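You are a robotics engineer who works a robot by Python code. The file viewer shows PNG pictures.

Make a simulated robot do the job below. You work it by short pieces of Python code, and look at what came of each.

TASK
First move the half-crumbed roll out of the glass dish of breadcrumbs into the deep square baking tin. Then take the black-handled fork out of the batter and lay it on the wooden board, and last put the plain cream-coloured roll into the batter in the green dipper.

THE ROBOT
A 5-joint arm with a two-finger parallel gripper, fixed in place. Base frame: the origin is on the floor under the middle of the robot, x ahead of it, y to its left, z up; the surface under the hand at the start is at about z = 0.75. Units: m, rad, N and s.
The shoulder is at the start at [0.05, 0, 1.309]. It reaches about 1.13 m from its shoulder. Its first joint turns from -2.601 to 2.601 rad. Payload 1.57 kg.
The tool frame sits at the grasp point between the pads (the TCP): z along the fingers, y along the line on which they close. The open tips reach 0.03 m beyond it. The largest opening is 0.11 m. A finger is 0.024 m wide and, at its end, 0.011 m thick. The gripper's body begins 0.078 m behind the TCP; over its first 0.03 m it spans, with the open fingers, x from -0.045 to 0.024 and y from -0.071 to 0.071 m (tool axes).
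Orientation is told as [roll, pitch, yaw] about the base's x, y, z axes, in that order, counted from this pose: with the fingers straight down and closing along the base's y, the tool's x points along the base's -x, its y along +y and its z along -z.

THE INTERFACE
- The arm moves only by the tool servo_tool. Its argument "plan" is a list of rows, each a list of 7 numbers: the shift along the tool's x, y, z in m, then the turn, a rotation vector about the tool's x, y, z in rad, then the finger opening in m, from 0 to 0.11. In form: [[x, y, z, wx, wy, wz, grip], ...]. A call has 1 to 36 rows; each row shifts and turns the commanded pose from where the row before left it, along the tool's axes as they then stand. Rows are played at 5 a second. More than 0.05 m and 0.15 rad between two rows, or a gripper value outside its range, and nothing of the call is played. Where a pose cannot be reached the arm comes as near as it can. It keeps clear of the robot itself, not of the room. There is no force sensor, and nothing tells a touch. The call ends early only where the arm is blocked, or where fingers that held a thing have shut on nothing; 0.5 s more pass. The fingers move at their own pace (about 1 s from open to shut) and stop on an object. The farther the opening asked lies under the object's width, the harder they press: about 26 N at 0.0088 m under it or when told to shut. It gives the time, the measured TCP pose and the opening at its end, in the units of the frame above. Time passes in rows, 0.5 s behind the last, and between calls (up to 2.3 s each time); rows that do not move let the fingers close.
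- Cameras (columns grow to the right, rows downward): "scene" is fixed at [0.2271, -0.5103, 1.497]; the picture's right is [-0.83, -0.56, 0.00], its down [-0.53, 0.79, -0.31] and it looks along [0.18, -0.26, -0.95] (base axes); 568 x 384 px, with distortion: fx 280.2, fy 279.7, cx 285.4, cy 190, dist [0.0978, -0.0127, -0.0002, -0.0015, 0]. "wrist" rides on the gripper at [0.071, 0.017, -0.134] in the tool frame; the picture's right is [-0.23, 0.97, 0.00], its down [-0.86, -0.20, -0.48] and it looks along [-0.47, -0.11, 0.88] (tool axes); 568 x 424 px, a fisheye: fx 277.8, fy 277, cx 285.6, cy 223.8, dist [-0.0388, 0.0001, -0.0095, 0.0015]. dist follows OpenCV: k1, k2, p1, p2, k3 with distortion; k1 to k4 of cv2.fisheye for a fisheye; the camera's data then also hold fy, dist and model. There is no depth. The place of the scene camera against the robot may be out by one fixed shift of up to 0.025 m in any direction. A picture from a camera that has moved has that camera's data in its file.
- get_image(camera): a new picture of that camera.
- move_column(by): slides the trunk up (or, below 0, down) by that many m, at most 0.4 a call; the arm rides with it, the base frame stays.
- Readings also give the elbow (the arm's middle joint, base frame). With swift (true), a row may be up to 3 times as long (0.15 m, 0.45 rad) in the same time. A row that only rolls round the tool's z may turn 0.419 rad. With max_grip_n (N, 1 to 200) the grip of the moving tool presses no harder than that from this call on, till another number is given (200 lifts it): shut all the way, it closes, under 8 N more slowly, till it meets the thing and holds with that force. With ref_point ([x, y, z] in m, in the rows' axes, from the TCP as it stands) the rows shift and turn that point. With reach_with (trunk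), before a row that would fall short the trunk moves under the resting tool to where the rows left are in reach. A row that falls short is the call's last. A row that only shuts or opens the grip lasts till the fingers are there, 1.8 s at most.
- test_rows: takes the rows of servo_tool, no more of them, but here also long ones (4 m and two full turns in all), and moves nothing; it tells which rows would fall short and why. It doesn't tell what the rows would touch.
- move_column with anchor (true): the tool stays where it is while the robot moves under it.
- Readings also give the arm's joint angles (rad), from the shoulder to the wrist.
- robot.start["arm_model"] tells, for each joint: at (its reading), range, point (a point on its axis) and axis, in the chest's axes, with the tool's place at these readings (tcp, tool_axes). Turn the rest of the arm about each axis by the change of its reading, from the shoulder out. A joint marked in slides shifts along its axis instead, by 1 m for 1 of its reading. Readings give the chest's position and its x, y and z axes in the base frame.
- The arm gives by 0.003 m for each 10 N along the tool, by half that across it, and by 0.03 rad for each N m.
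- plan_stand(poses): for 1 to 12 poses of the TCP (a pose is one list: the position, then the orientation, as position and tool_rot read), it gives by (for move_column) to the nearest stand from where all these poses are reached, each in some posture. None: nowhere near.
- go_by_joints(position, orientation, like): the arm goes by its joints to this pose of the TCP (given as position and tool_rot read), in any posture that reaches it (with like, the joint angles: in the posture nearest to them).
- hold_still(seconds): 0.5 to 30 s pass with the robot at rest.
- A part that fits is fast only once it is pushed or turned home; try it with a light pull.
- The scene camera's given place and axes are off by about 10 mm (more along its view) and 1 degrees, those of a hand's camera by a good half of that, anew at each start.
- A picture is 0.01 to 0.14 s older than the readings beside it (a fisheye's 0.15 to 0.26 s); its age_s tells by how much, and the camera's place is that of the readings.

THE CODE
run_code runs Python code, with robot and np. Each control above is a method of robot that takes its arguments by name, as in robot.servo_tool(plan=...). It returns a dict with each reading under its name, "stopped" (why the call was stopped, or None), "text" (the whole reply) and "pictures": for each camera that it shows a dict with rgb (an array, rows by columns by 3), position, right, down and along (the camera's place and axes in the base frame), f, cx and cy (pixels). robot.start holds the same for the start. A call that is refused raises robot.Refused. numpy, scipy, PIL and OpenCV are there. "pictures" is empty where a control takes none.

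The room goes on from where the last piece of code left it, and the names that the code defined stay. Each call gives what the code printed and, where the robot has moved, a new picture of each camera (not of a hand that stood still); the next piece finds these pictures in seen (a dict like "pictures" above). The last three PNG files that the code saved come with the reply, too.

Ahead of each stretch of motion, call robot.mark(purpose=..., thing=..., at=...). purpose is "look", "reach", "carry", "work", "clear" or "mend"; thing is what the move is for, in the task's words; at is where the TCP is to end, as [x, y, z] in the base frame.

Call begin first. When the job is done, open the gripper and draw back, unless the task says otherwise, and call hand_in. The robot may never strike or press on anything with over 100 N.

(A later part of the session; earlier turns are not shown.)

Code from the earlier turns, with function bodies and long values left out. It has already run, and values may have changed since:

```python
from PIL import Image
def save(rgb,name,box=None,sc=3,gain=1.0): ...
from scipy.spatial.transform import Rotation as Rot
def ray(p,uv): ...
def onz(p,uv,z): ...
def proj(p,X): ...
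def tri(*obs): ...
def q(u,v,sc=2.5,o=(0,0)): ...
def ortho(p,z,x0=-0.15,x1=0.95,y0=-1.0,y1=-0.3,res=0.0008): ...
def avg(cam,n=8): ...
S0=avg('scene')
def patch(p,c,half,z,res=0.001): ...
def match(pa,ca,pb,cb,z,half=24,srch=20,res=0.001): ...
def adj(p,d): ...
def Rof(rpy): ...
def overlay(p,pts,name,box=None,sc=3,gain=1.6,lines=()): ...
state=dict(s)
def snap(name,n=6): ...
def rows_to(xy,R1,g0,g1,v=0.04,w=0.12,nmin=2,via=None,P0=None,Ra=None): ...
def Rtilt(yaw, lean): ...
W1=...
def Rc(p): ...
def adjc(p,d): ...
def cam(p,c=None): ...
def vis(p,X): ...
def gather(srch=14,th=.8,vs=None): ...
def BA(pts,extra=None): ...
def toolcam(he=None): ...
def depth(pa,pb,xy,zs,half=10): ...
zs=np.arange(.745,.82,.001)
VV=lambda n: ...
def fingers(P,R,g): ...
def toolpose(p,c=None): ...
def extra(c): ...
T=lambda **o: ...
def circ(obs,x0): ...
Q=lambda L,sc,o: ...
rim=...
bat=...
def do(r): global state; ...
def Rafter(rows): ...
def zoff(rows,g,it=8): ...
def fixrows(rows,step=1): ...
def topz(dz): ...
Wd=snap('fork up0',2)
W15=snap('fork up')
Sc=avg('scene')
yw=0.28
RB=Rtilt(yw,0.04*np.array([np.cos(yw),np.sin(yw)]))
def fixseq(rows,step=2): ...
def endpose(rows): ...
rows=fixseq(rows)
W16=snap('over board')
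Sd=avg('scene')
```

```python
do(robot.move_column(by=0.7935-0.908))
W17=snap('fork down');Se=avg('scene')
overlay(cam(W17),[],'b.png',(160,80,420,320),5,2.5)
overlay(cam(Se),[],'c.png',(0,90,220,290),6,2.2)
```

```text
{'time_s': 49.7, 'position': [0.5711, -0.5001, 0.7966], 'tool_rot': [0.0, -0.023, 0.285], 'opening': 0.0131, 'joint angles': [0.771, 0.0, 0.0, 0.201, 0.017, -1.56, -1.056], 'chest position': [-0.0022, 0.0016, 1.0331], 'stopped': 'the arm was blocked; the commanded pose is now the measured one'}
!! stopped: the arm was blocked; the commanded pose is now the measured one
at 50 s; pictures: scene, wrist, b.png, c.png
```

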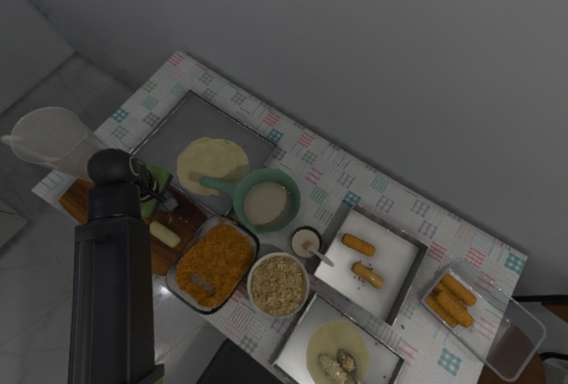

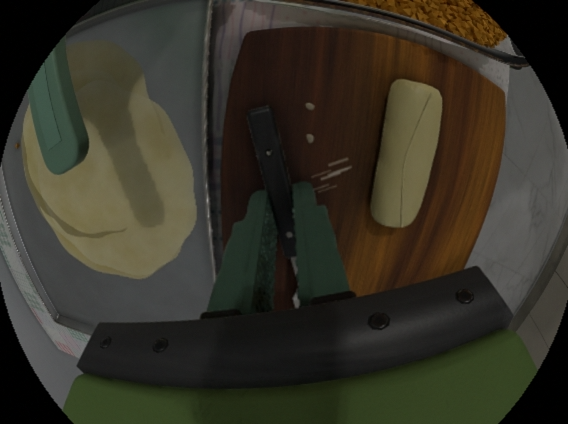

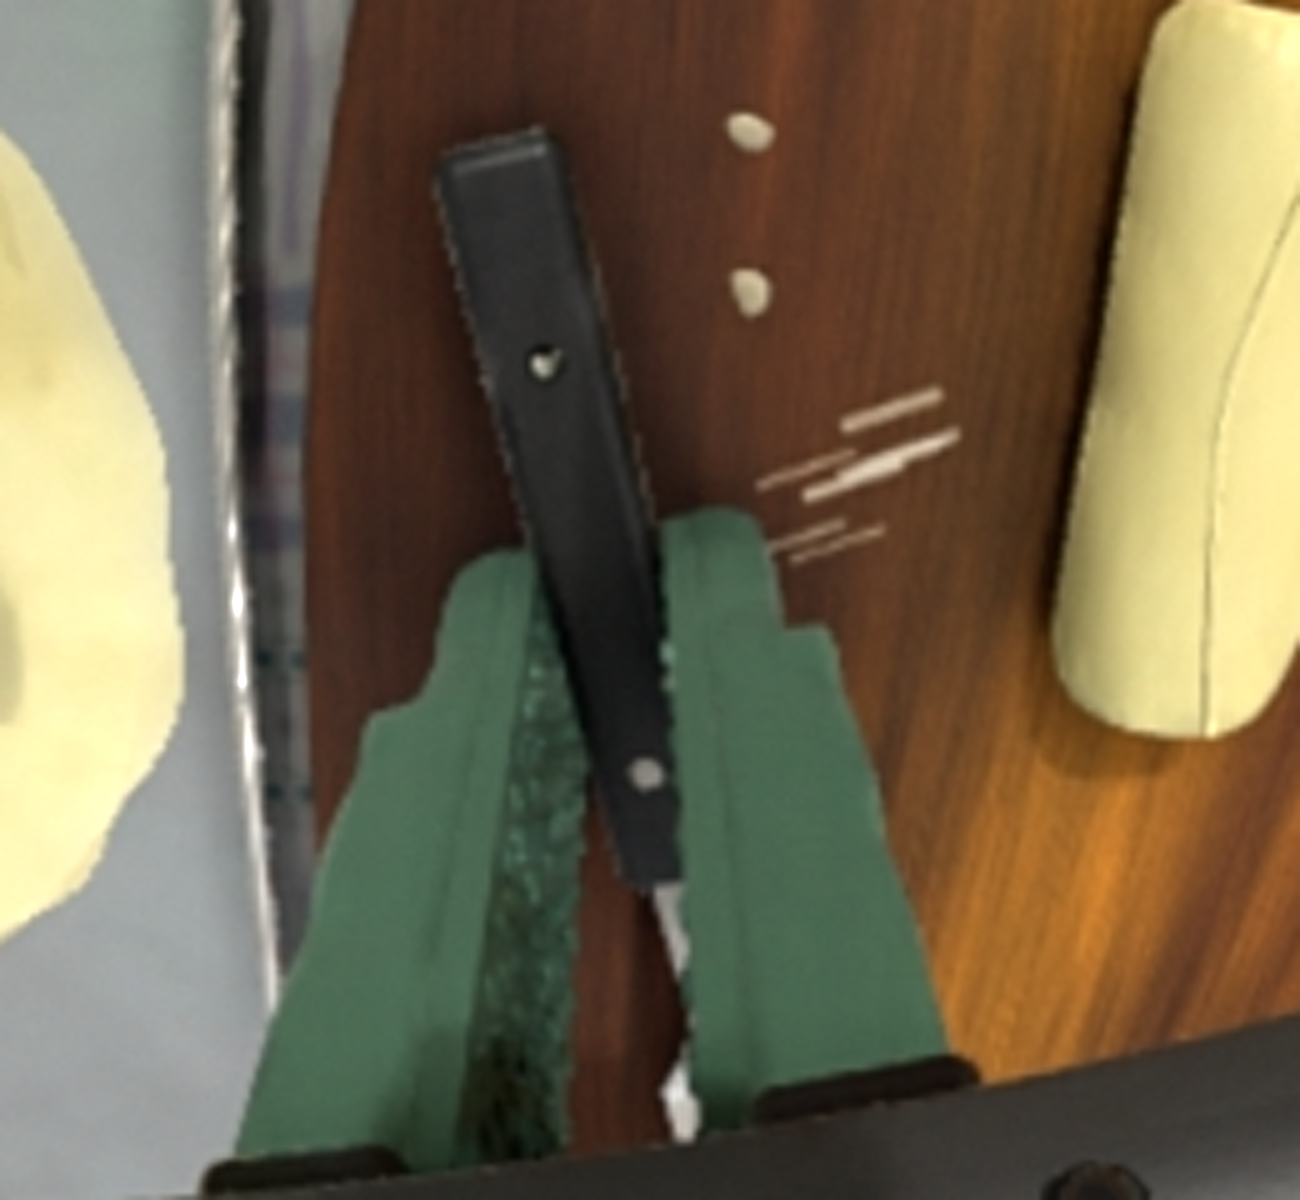

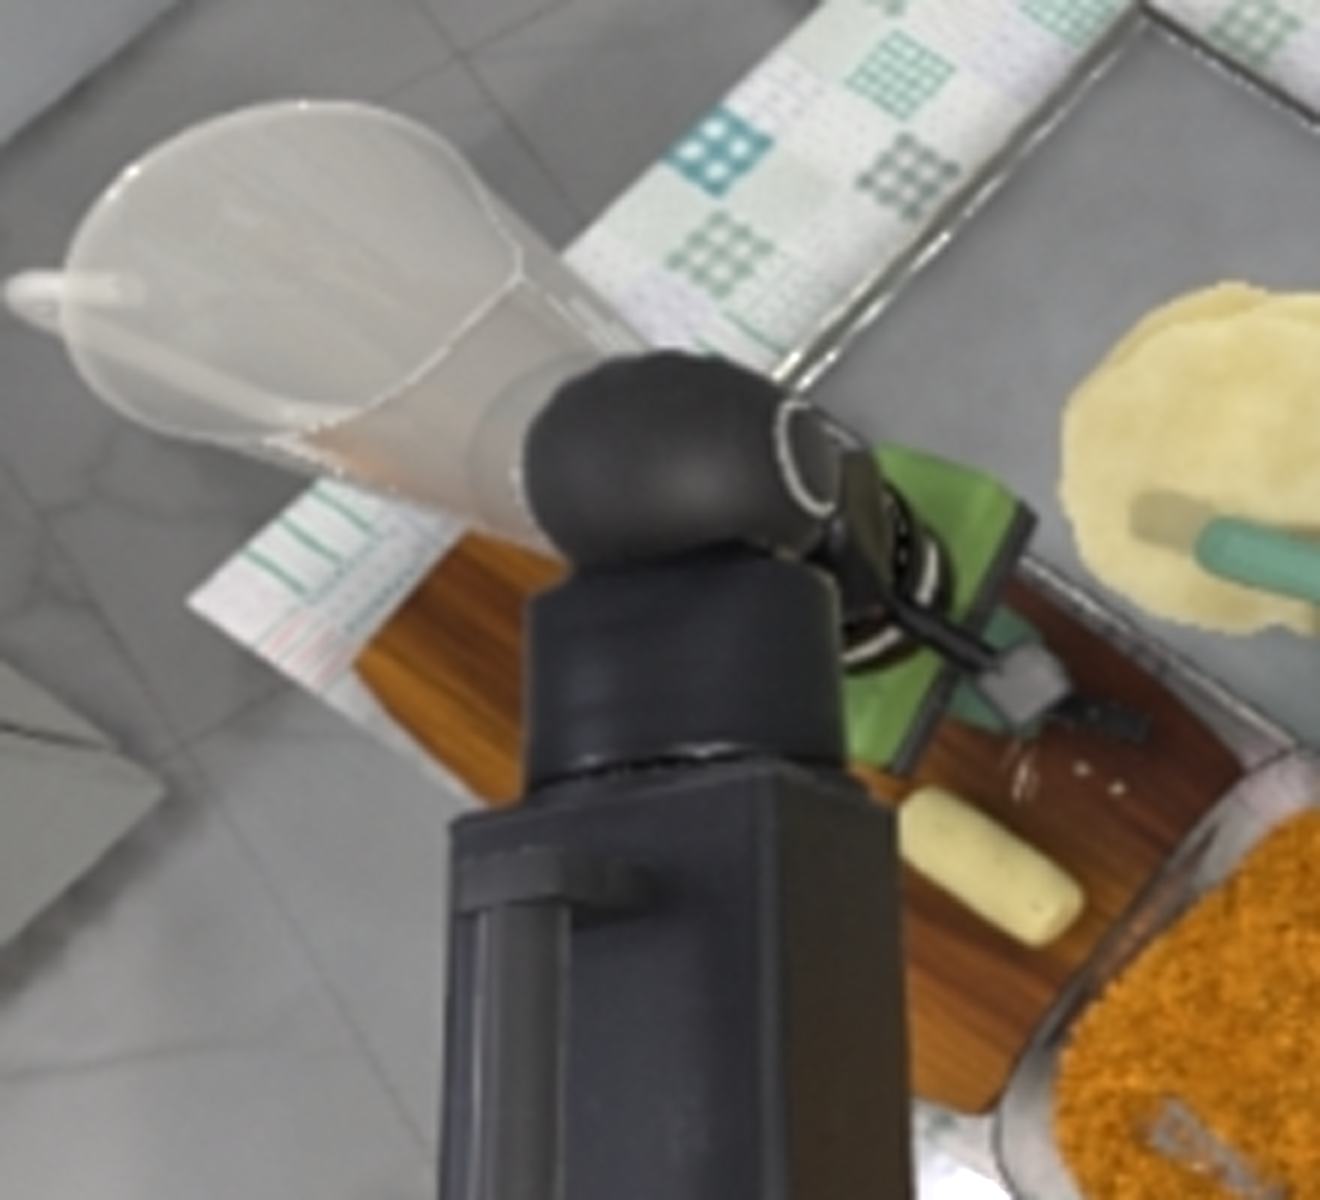

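```python
robot.mark(purpose='clear',thing='black-handled fork',at=[0.571,-0.500,0.85])
do(robot.move_column(by=0.003))
do(robot.servo_tool(plan=[[0,0,0,0,0,0,0.028]]))
W18=snap('fork free')
do(robot.move_column(by=0.052))
W19=snap('above fork')
overlay(cam(W18),[],'a.png',(160,40,480,320),4,2.5)
overlay(cam(W19),[],'b.png',(160,40,480,320),4,2.5)
Image.fromarray(np.vstack([ortho(cam(p),0.781,.44,.72,-.50,-.39,0.0003) for p in (W18,W19,S0)])).save('c.png')
```

```text
{'time_s': 50.5, 'position': [0.5719, -0.5028, 0.7974], 'tool_rot': [-0.003, -0.032, 0.284], 'opening': 0.0131, 'joint angles': [0.773, 0.0, 0.0, 0.199, 0.026, -1.552, -1.059], 'chest position': [0.0005, -0.0004, 1.0355], 'stopped': None}
{'time_s': 51.1, 'position': [0.5718, -0.5028, 0.7974], 'tool_rot': [-0.003, -0.032, 0.284], 'opening': 0.0282, 'joint angles': [0.773, 0.0, 0.0, 0.199, 0.028, -1.552, -1.059], 'chest position': [0.0005, -0.0004, 1.0354], 'stopped': None}
{'time_s': 52.7, 'position': [0.5732, -0.5013, 0.8505], 'tool_rot': [-0.003, -0.032, 0.284], 'opening': 0.0282, 'joint angles': [0.775, 0.0, 0.0, 0.199, 0.028, -1.552, -1.059], 'chest position': [-0.0008, -0.0007, 1.088], 'stopped': None}
at 53 s; pictures: scene, wrist, a.png, b.png, c.png
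```

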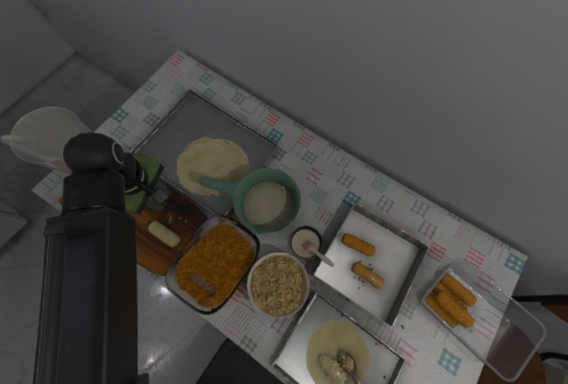

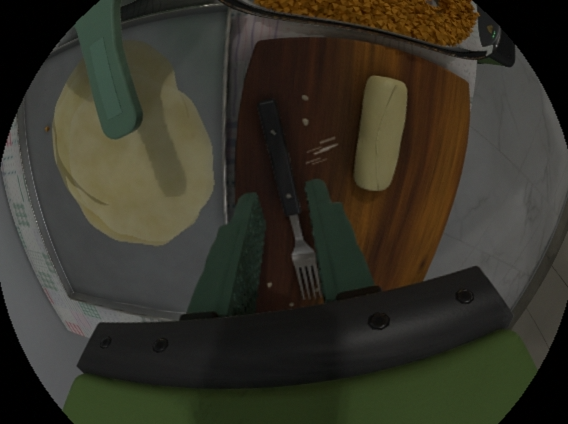

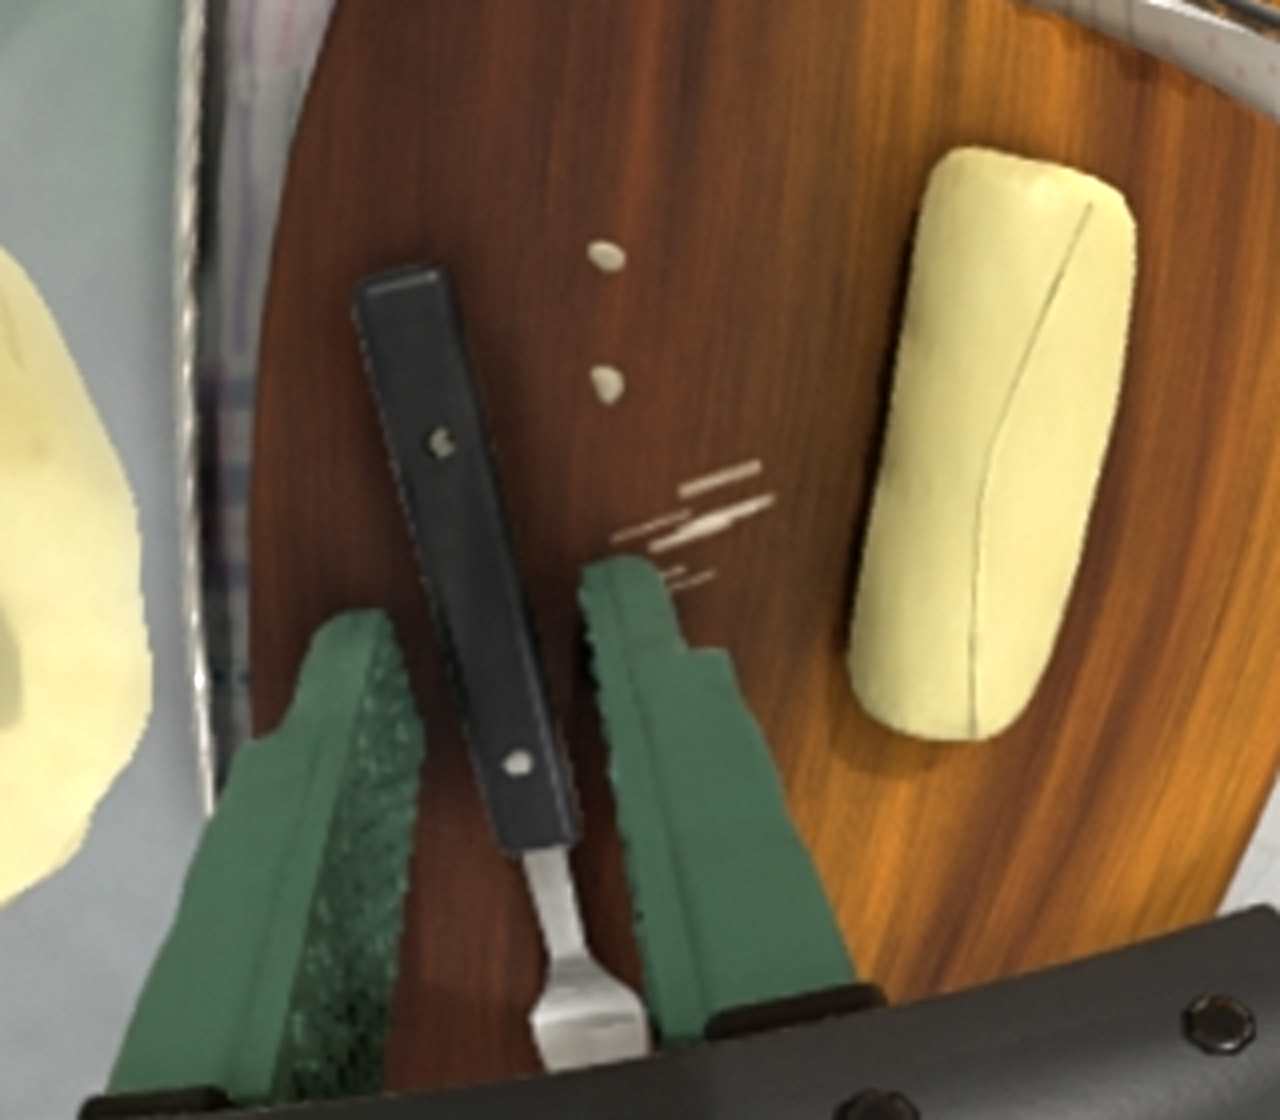

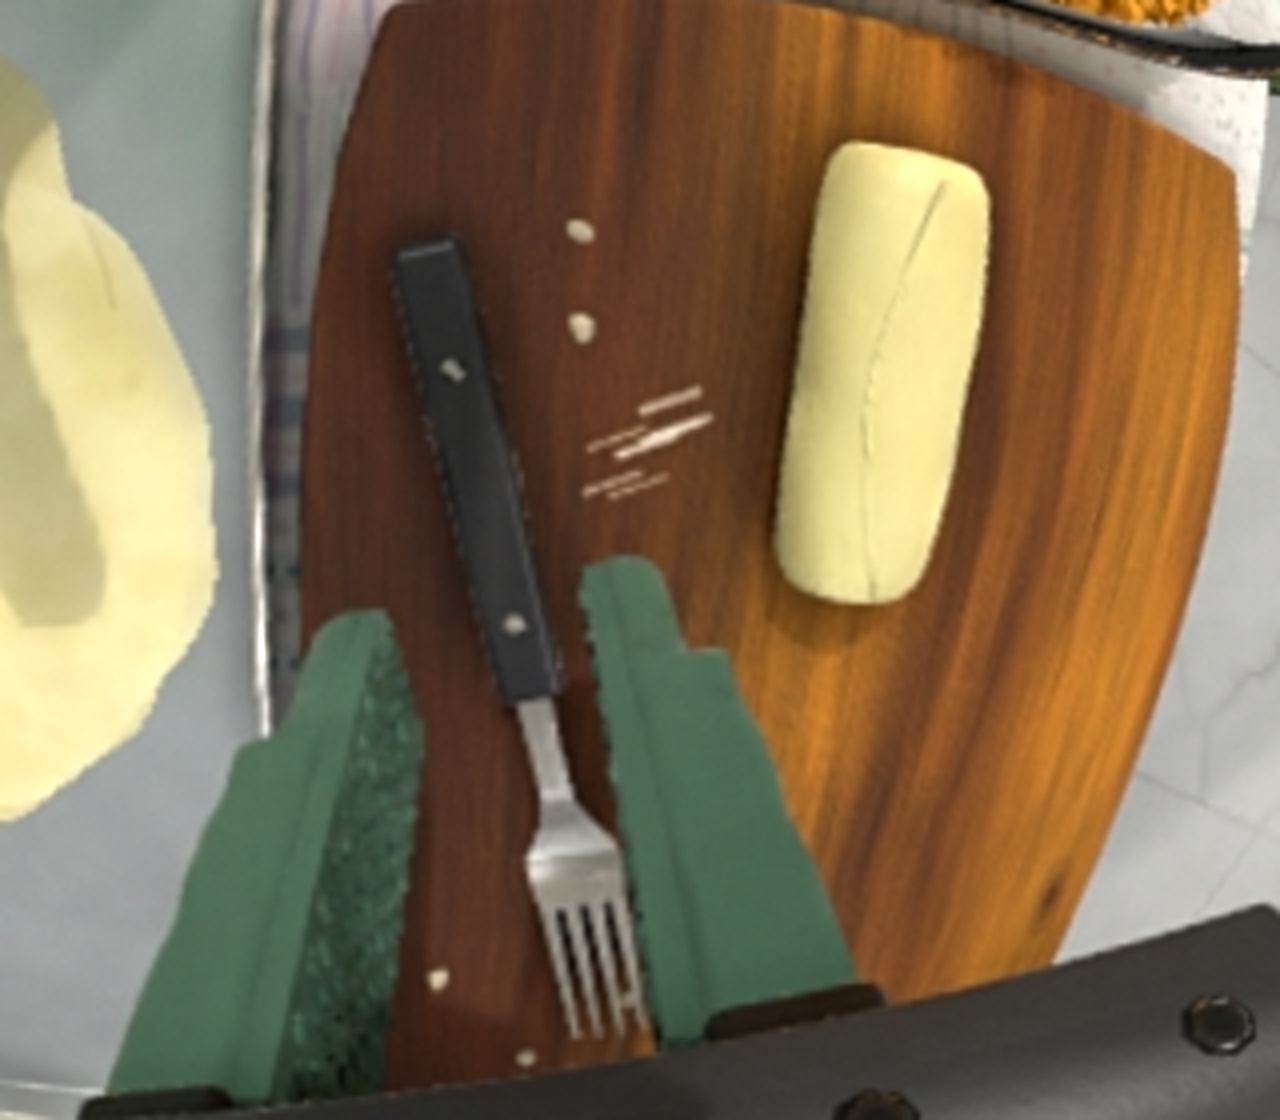

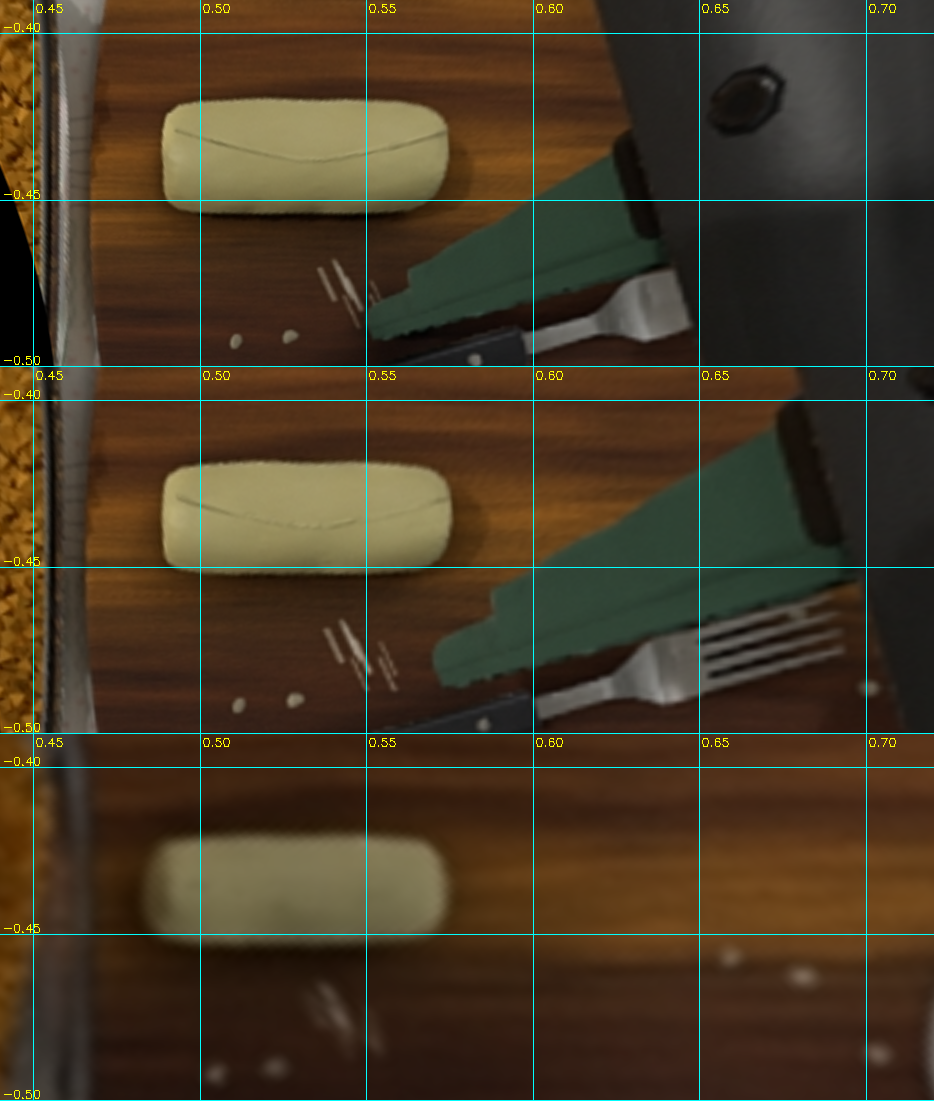

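```python
robot.mark(purpose='reach',thing='plain cream-coloured roll',at=[0.531,-0.436,0.802])
rows=fixseq(rows_to((0.531,-0.436),Rof([0,0,0]),.034,.05,v=0.025,w=0.09),3)
do(robot.servo_tool(plan=rows))
W20=snap('over plain')
assert np.linalg.norm(np.array(state['position'][:2])-[.531,-.436])<.004
do(robot.move_column(by=1.040-state['chest position'][2]))
W21=snap('at plain')
overlay(cam(W21),[],'a.png',(160,60,440,320),4.5,2.2)
```

```text
3 -0.001 0.003; 5 -0.0 0.003; 
{'time_s': 54.5, 'position': [0.5282, -0.436, 0.8492], 'tool_rot': [0.003, -0.004, 0.003], 'opening': 0.0513, 'joint angles': [0.74, 0.0, 0.0, 0.127, 0.003, -1.569, -0.742], 'chest position': [-0.0001, -0.0007, 1.0866], 'stopped': None}
{'time_s': 55.5, 'position': [0.5293, -0.437, 0.802], 'tool_rot': [0.003, -0.004, 0.003], 'opening': 0.0513, 'joint angles': [0.74, 0.0, 0.0, 0.127, 0.003, -1.569, -0.742], 'chest position': [-0.0008, 0.0002, 1.0404], 'stopped': None}
at 56 s; pictures: scene, wrist, a.png
```

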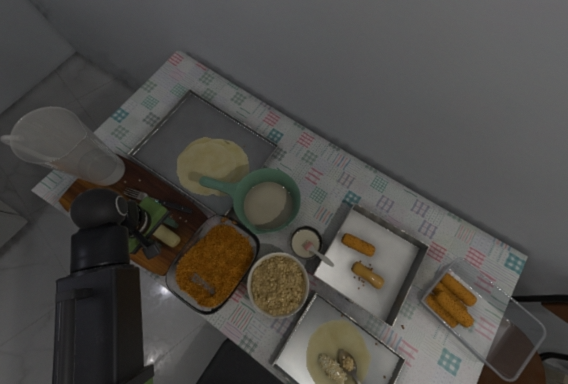

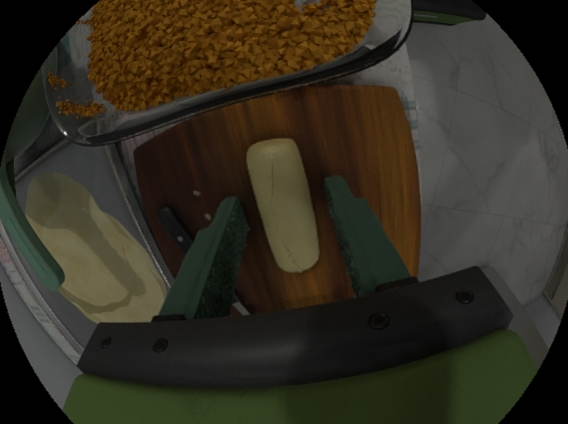

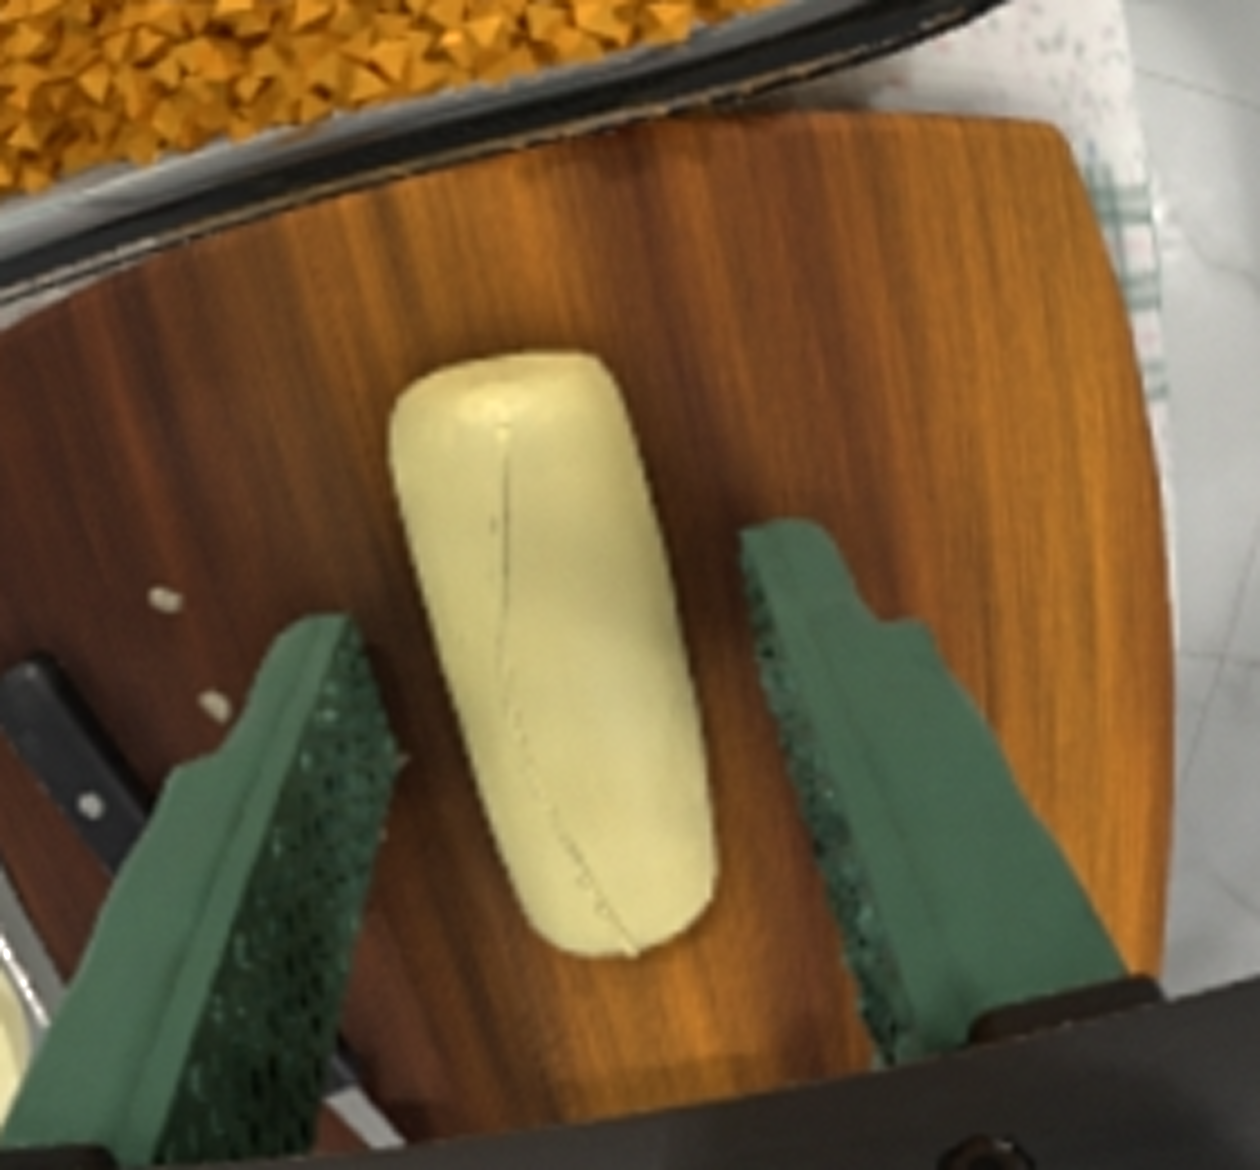

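```python
do(robot.servo_tool(plan=[[0,0,0,0,0,0,0.026]],max_grip_n=3))
W22=snap('grip plain')
overlay(cam(W22),[],'a.png',(160,60,440,320),4.5,2.2)
```

```text
{'time_s': 57.5, 'position': [0.5288, -0.4369, 0.8023], 'tool_rot': [0.003, -0.004, 0.003], 'opening': 0.0272, 'joint angles': [0.742, 0.0, 0.0, 0.127, 0.003, -1.569, -0.744], 'chest position': [-0.0009, 0.0002, 1.0406], 'stopped': None}
at 58 s; pictures: scene, wrist, a.png
```

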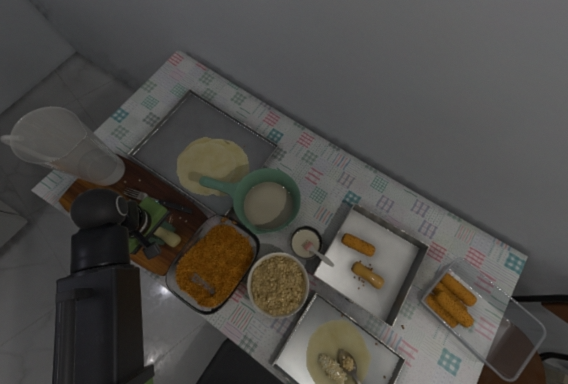

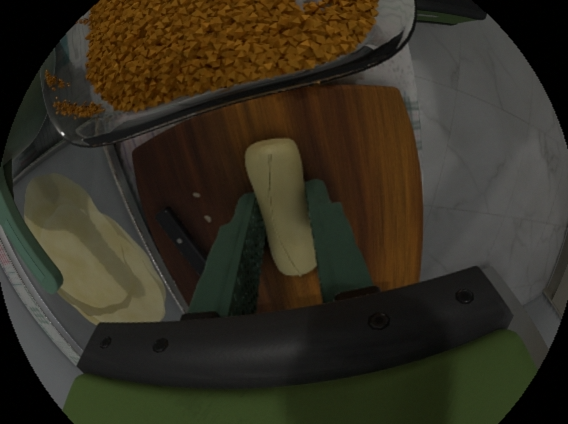

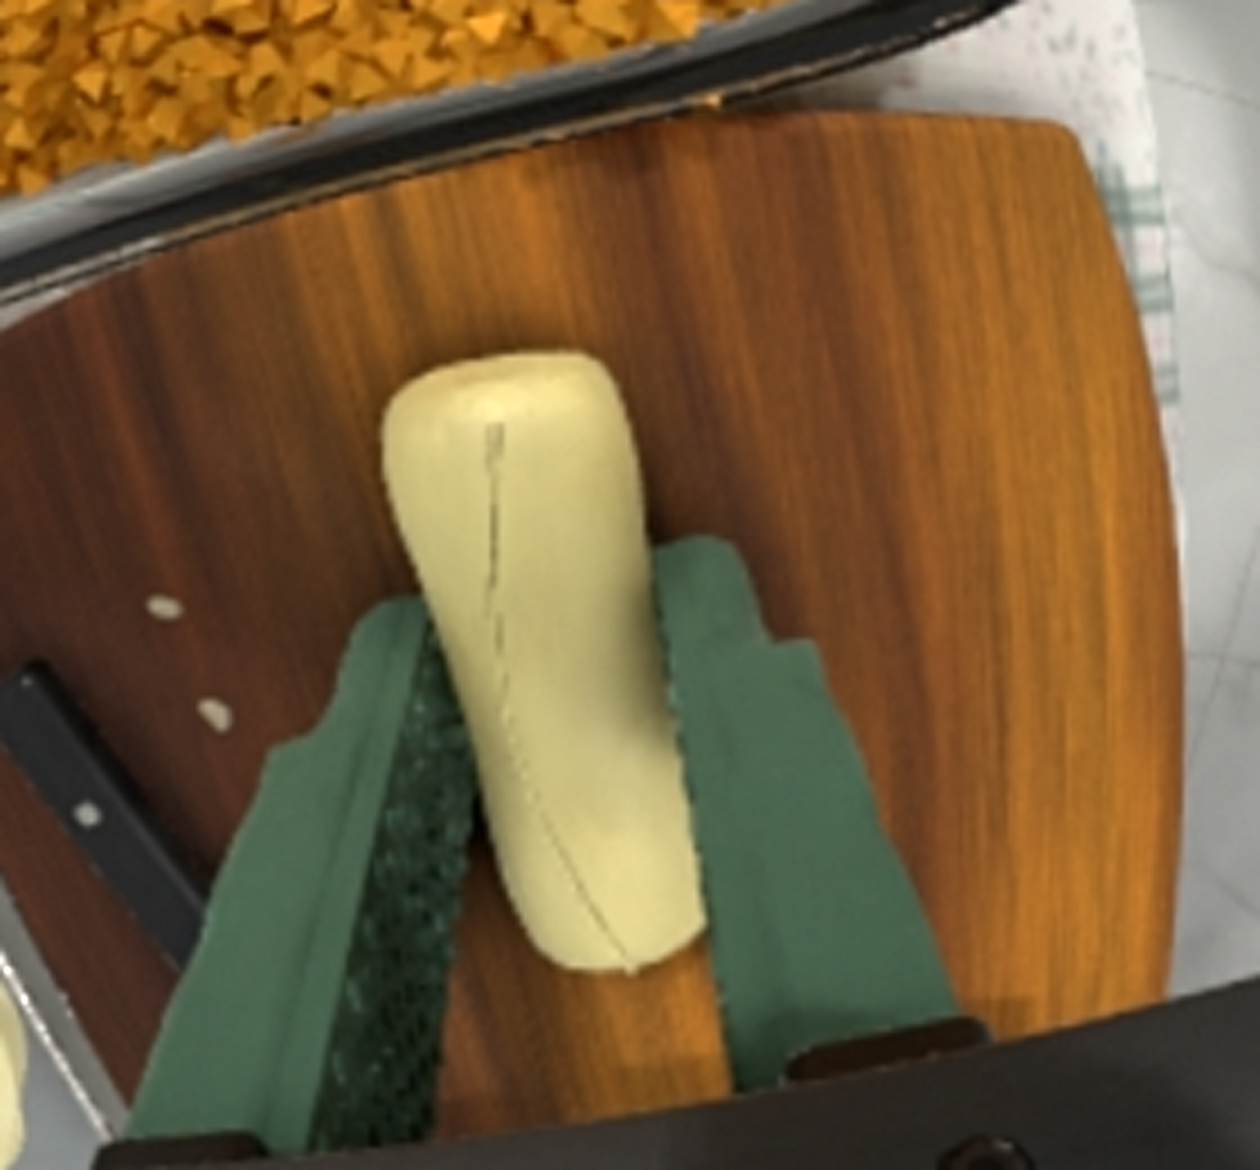

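```python
robot.mark(purpose='carry',thing='plain cream-coloured roll',at=[0.356,-0.649,0.792])
do(robot.move_column(by=0.098))
W23=snap('lift plain')
overlay(cam(W23),[],'a.png',(160,60,440,320),4.5,2.2)
```

```text
{'time_s': 59.1, 'position': [0.5288, -0.4363, 0.9018], 'tool_rot': [0.003, -0.004, 0.003], 'opening': 0.0268, 'joint angles': [0.74, 0.0, 0.0, 0.127, 0.003, -1.569, -0.742], 'chest position': [0.0, -0.0003, 1.1393], 'stopped': None}
at 59 s; pictures: scene, wrist, a.png
```

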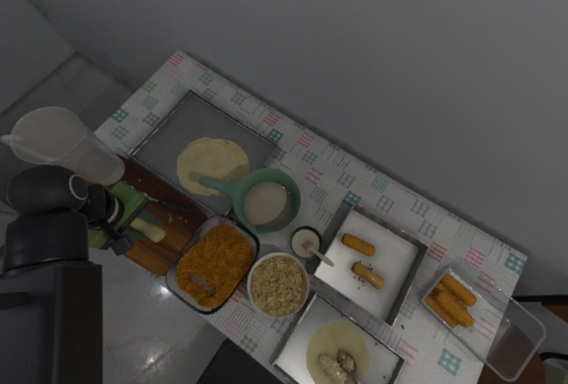

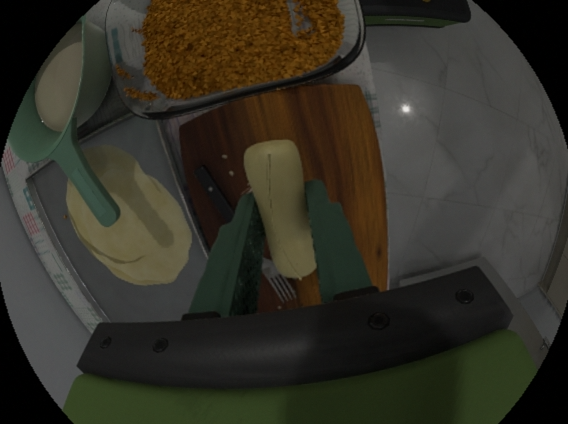

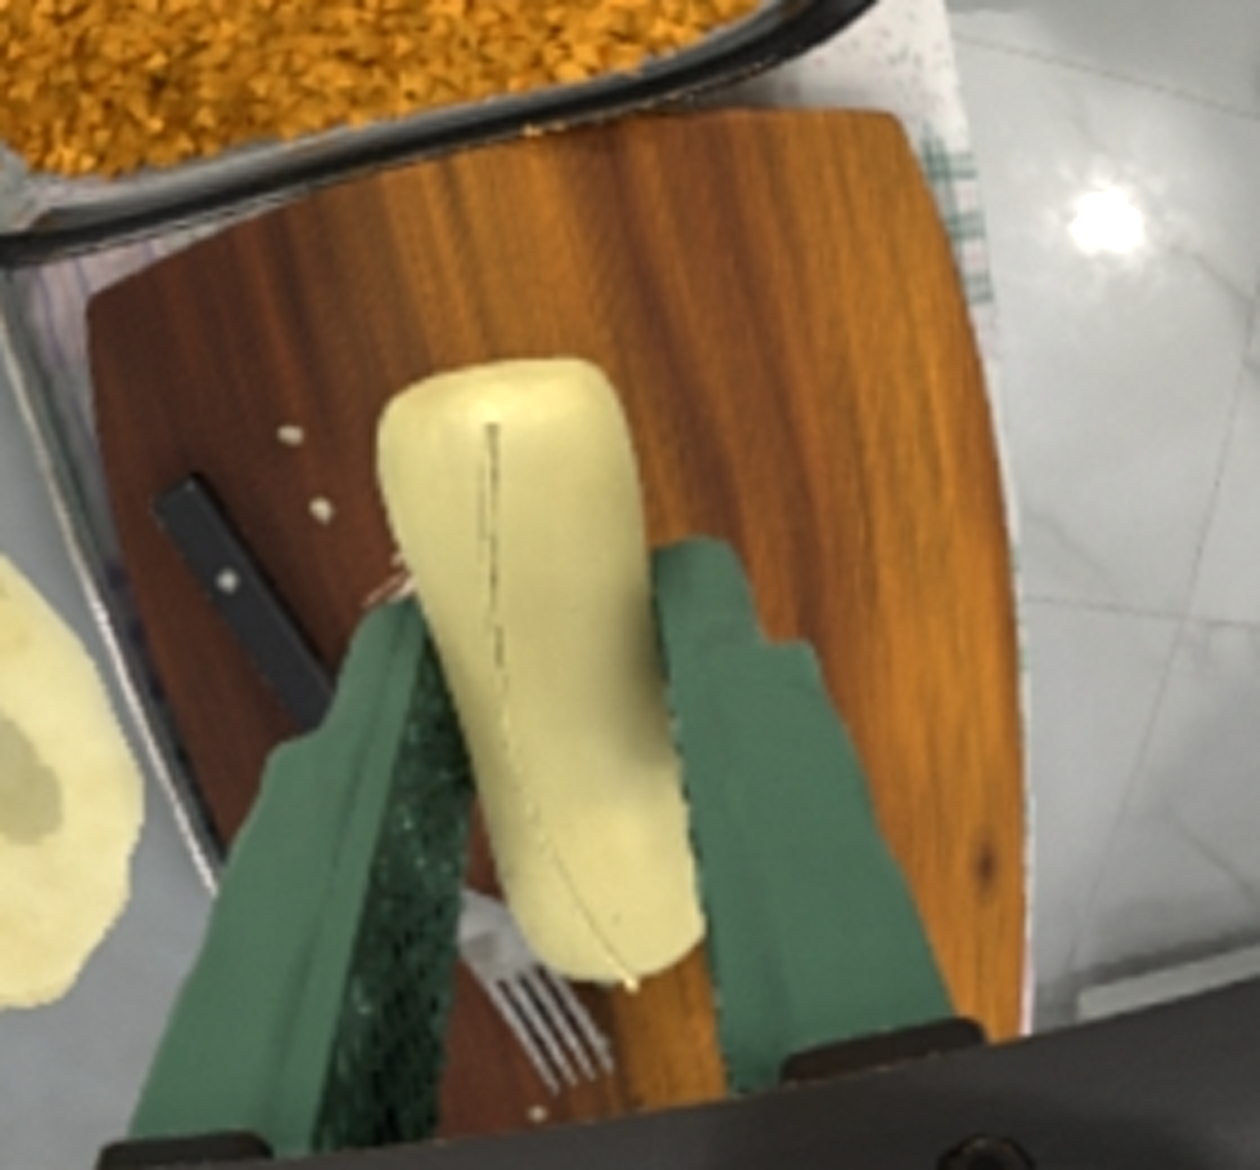

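```python
rows=fixseq(rows_to((0.3555,-0.649),Rof([0,0,-0.15]),.026,.026,v=0.032,w=0.09),3)
do(robot.servo_tool(plan=rows))
W24=snap('over dipper')
th=np.linspace(0,2*np.pi,60)
C=lambda c:np.stack([c[0]+c[3]*np.cos(th),c[1]+c[3]*np.sin(th),np.full(60,c[2])],1)
overlay(cam(W24),[],'a.png',(120,20,460,330),3.6,2,[C(rim),C(bat)])
```

```text
3 0.0 0.003; 6 0.0004 0.0029; 9 -0.0008 0.0029; 12 -0.0009 0.0031; 
{'time_s': 62.1, 'position': [0.3527, -0.6492, 0.9014], 'tool_rot': [0.0, 0.005, -0.153], 'opening': 0.0268, 'joint angles': [1.133, 0.0, 0.0, 0.197, -0.005, -1.573, -0.981], 'chest position': [0.0, -0.0003, 1.139], 'stopped': None}
at 62 s; pictures: scene, wrist, a.png
```

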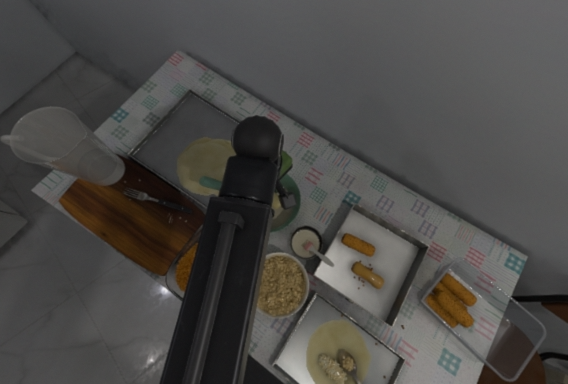

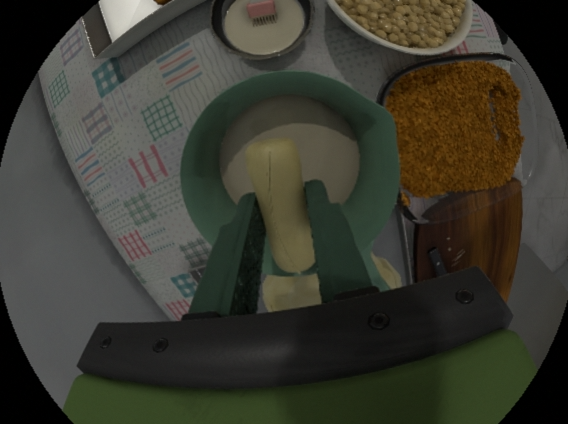

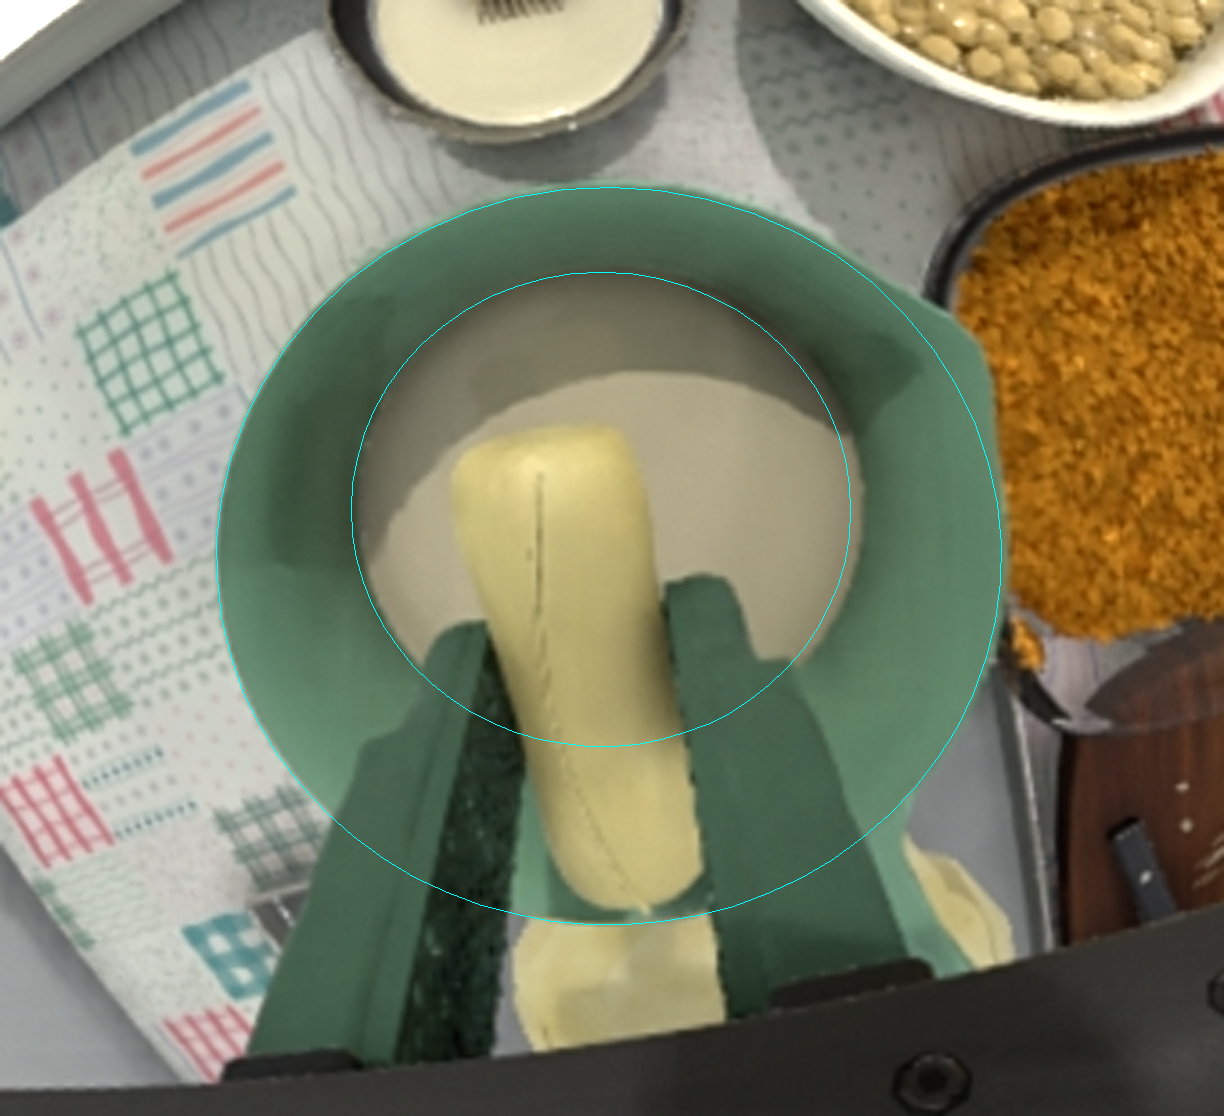

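```python
do(robot.move_column(by=1.031-state['chest position'][2]))
W25=snap('in dipper')
overlay(cam(W25),[],'a.png',(120,20,460,330),3.6,2.3)
```

```text
{'time_s': 63.8, 'position': [0.3535, -0.6489, 0.7924], 'tool_rot': [-0.002, 0.005, -0.153], 'opening': 0.0268, 'joint angles': [1.131, 0.0, 0.0, 0.197, -0.005, -1.573, -0.981], 'chest position': [-0.0004, -0.0003, 1.0307], 'stopped': None}
at 64 s; pictures: scene, wrist, a.png
```

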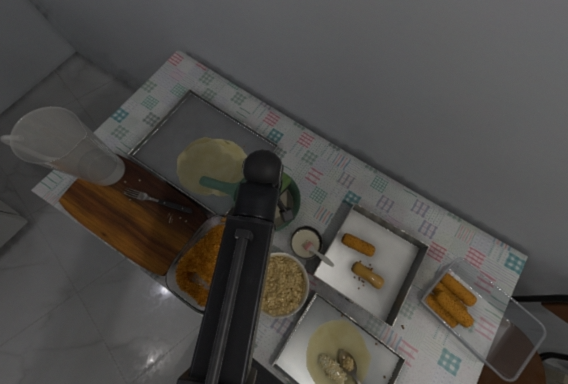

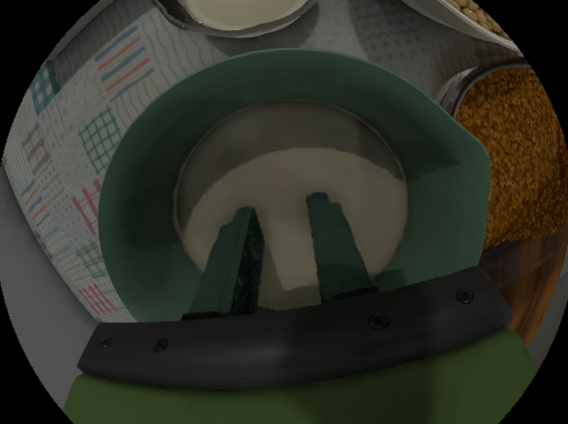

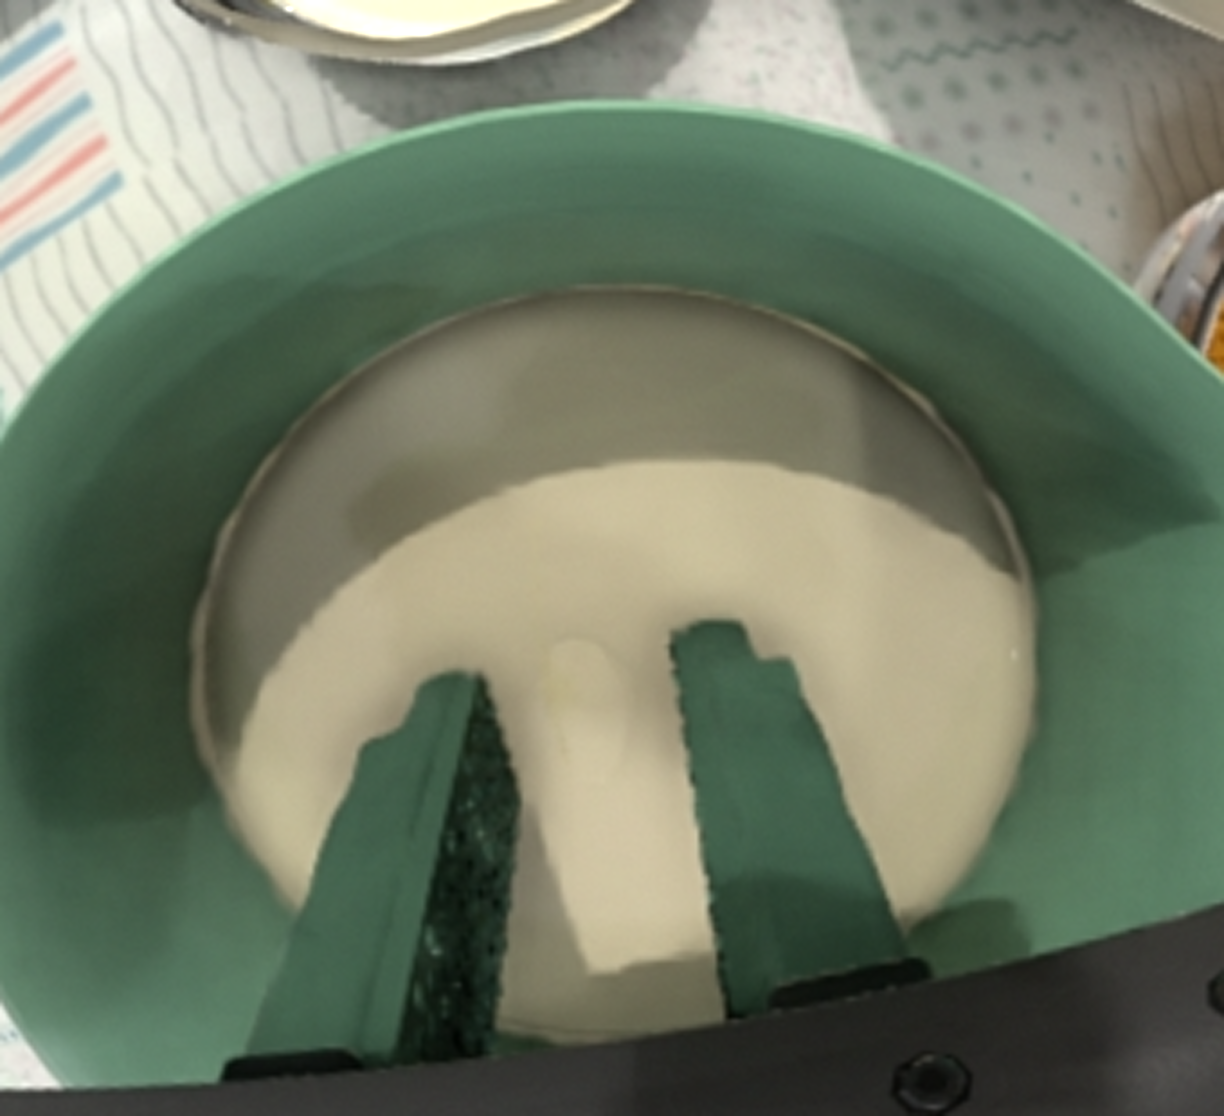

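```python
robot.mark(purpose='clear',thing='plain cream-coloured roll',at=[0.353,-0.649,0.99])
do(robot.servo_tool(plan=[[0,0,0,0,0,0,0.056]],max_grip_n=200))
W26=snap('released')
do(robot.move_column(by=0.2))
W27=snap('end');Sf=avg('scene')
overlay(cam(W26),[],'a.png',(120,20,460,330),3,2.3)
overlay(cam(W27),[],'b.png',None,2.5,1.9)
overlay(cam(Sf),[],'c.png',None,2.5,1.6)
```

```text
{'time_s': 64.9, 'position': [0.3534, -0.6489, 0.7927], 'tool_rot': [-0.002, 0.005, -0.153], 'opening': 0.0559, 'joint angles': [1.133, 0.0, 0.0, 0.197, -0.005, -1.573, -0.981], 'chest position': [-0.0004, -0.0003, 1.031], 'stopped': None}
{'time_s': 67.6, 'position': [0.3535, -0.6483, 0.9917], 'tool_rot': [-0.002, 0.005, -0.153], 'opening': 0.0559, 'joint angles': [1.133, 0.0, 0.0, 0.197, -0.005, -1.573, -0.981], 'chest position': [0.0008, -0.0012, 1.2308], 'stopped': None}
at 68 s; pictures: scene, wrist, a.png, b.png, c.png
```

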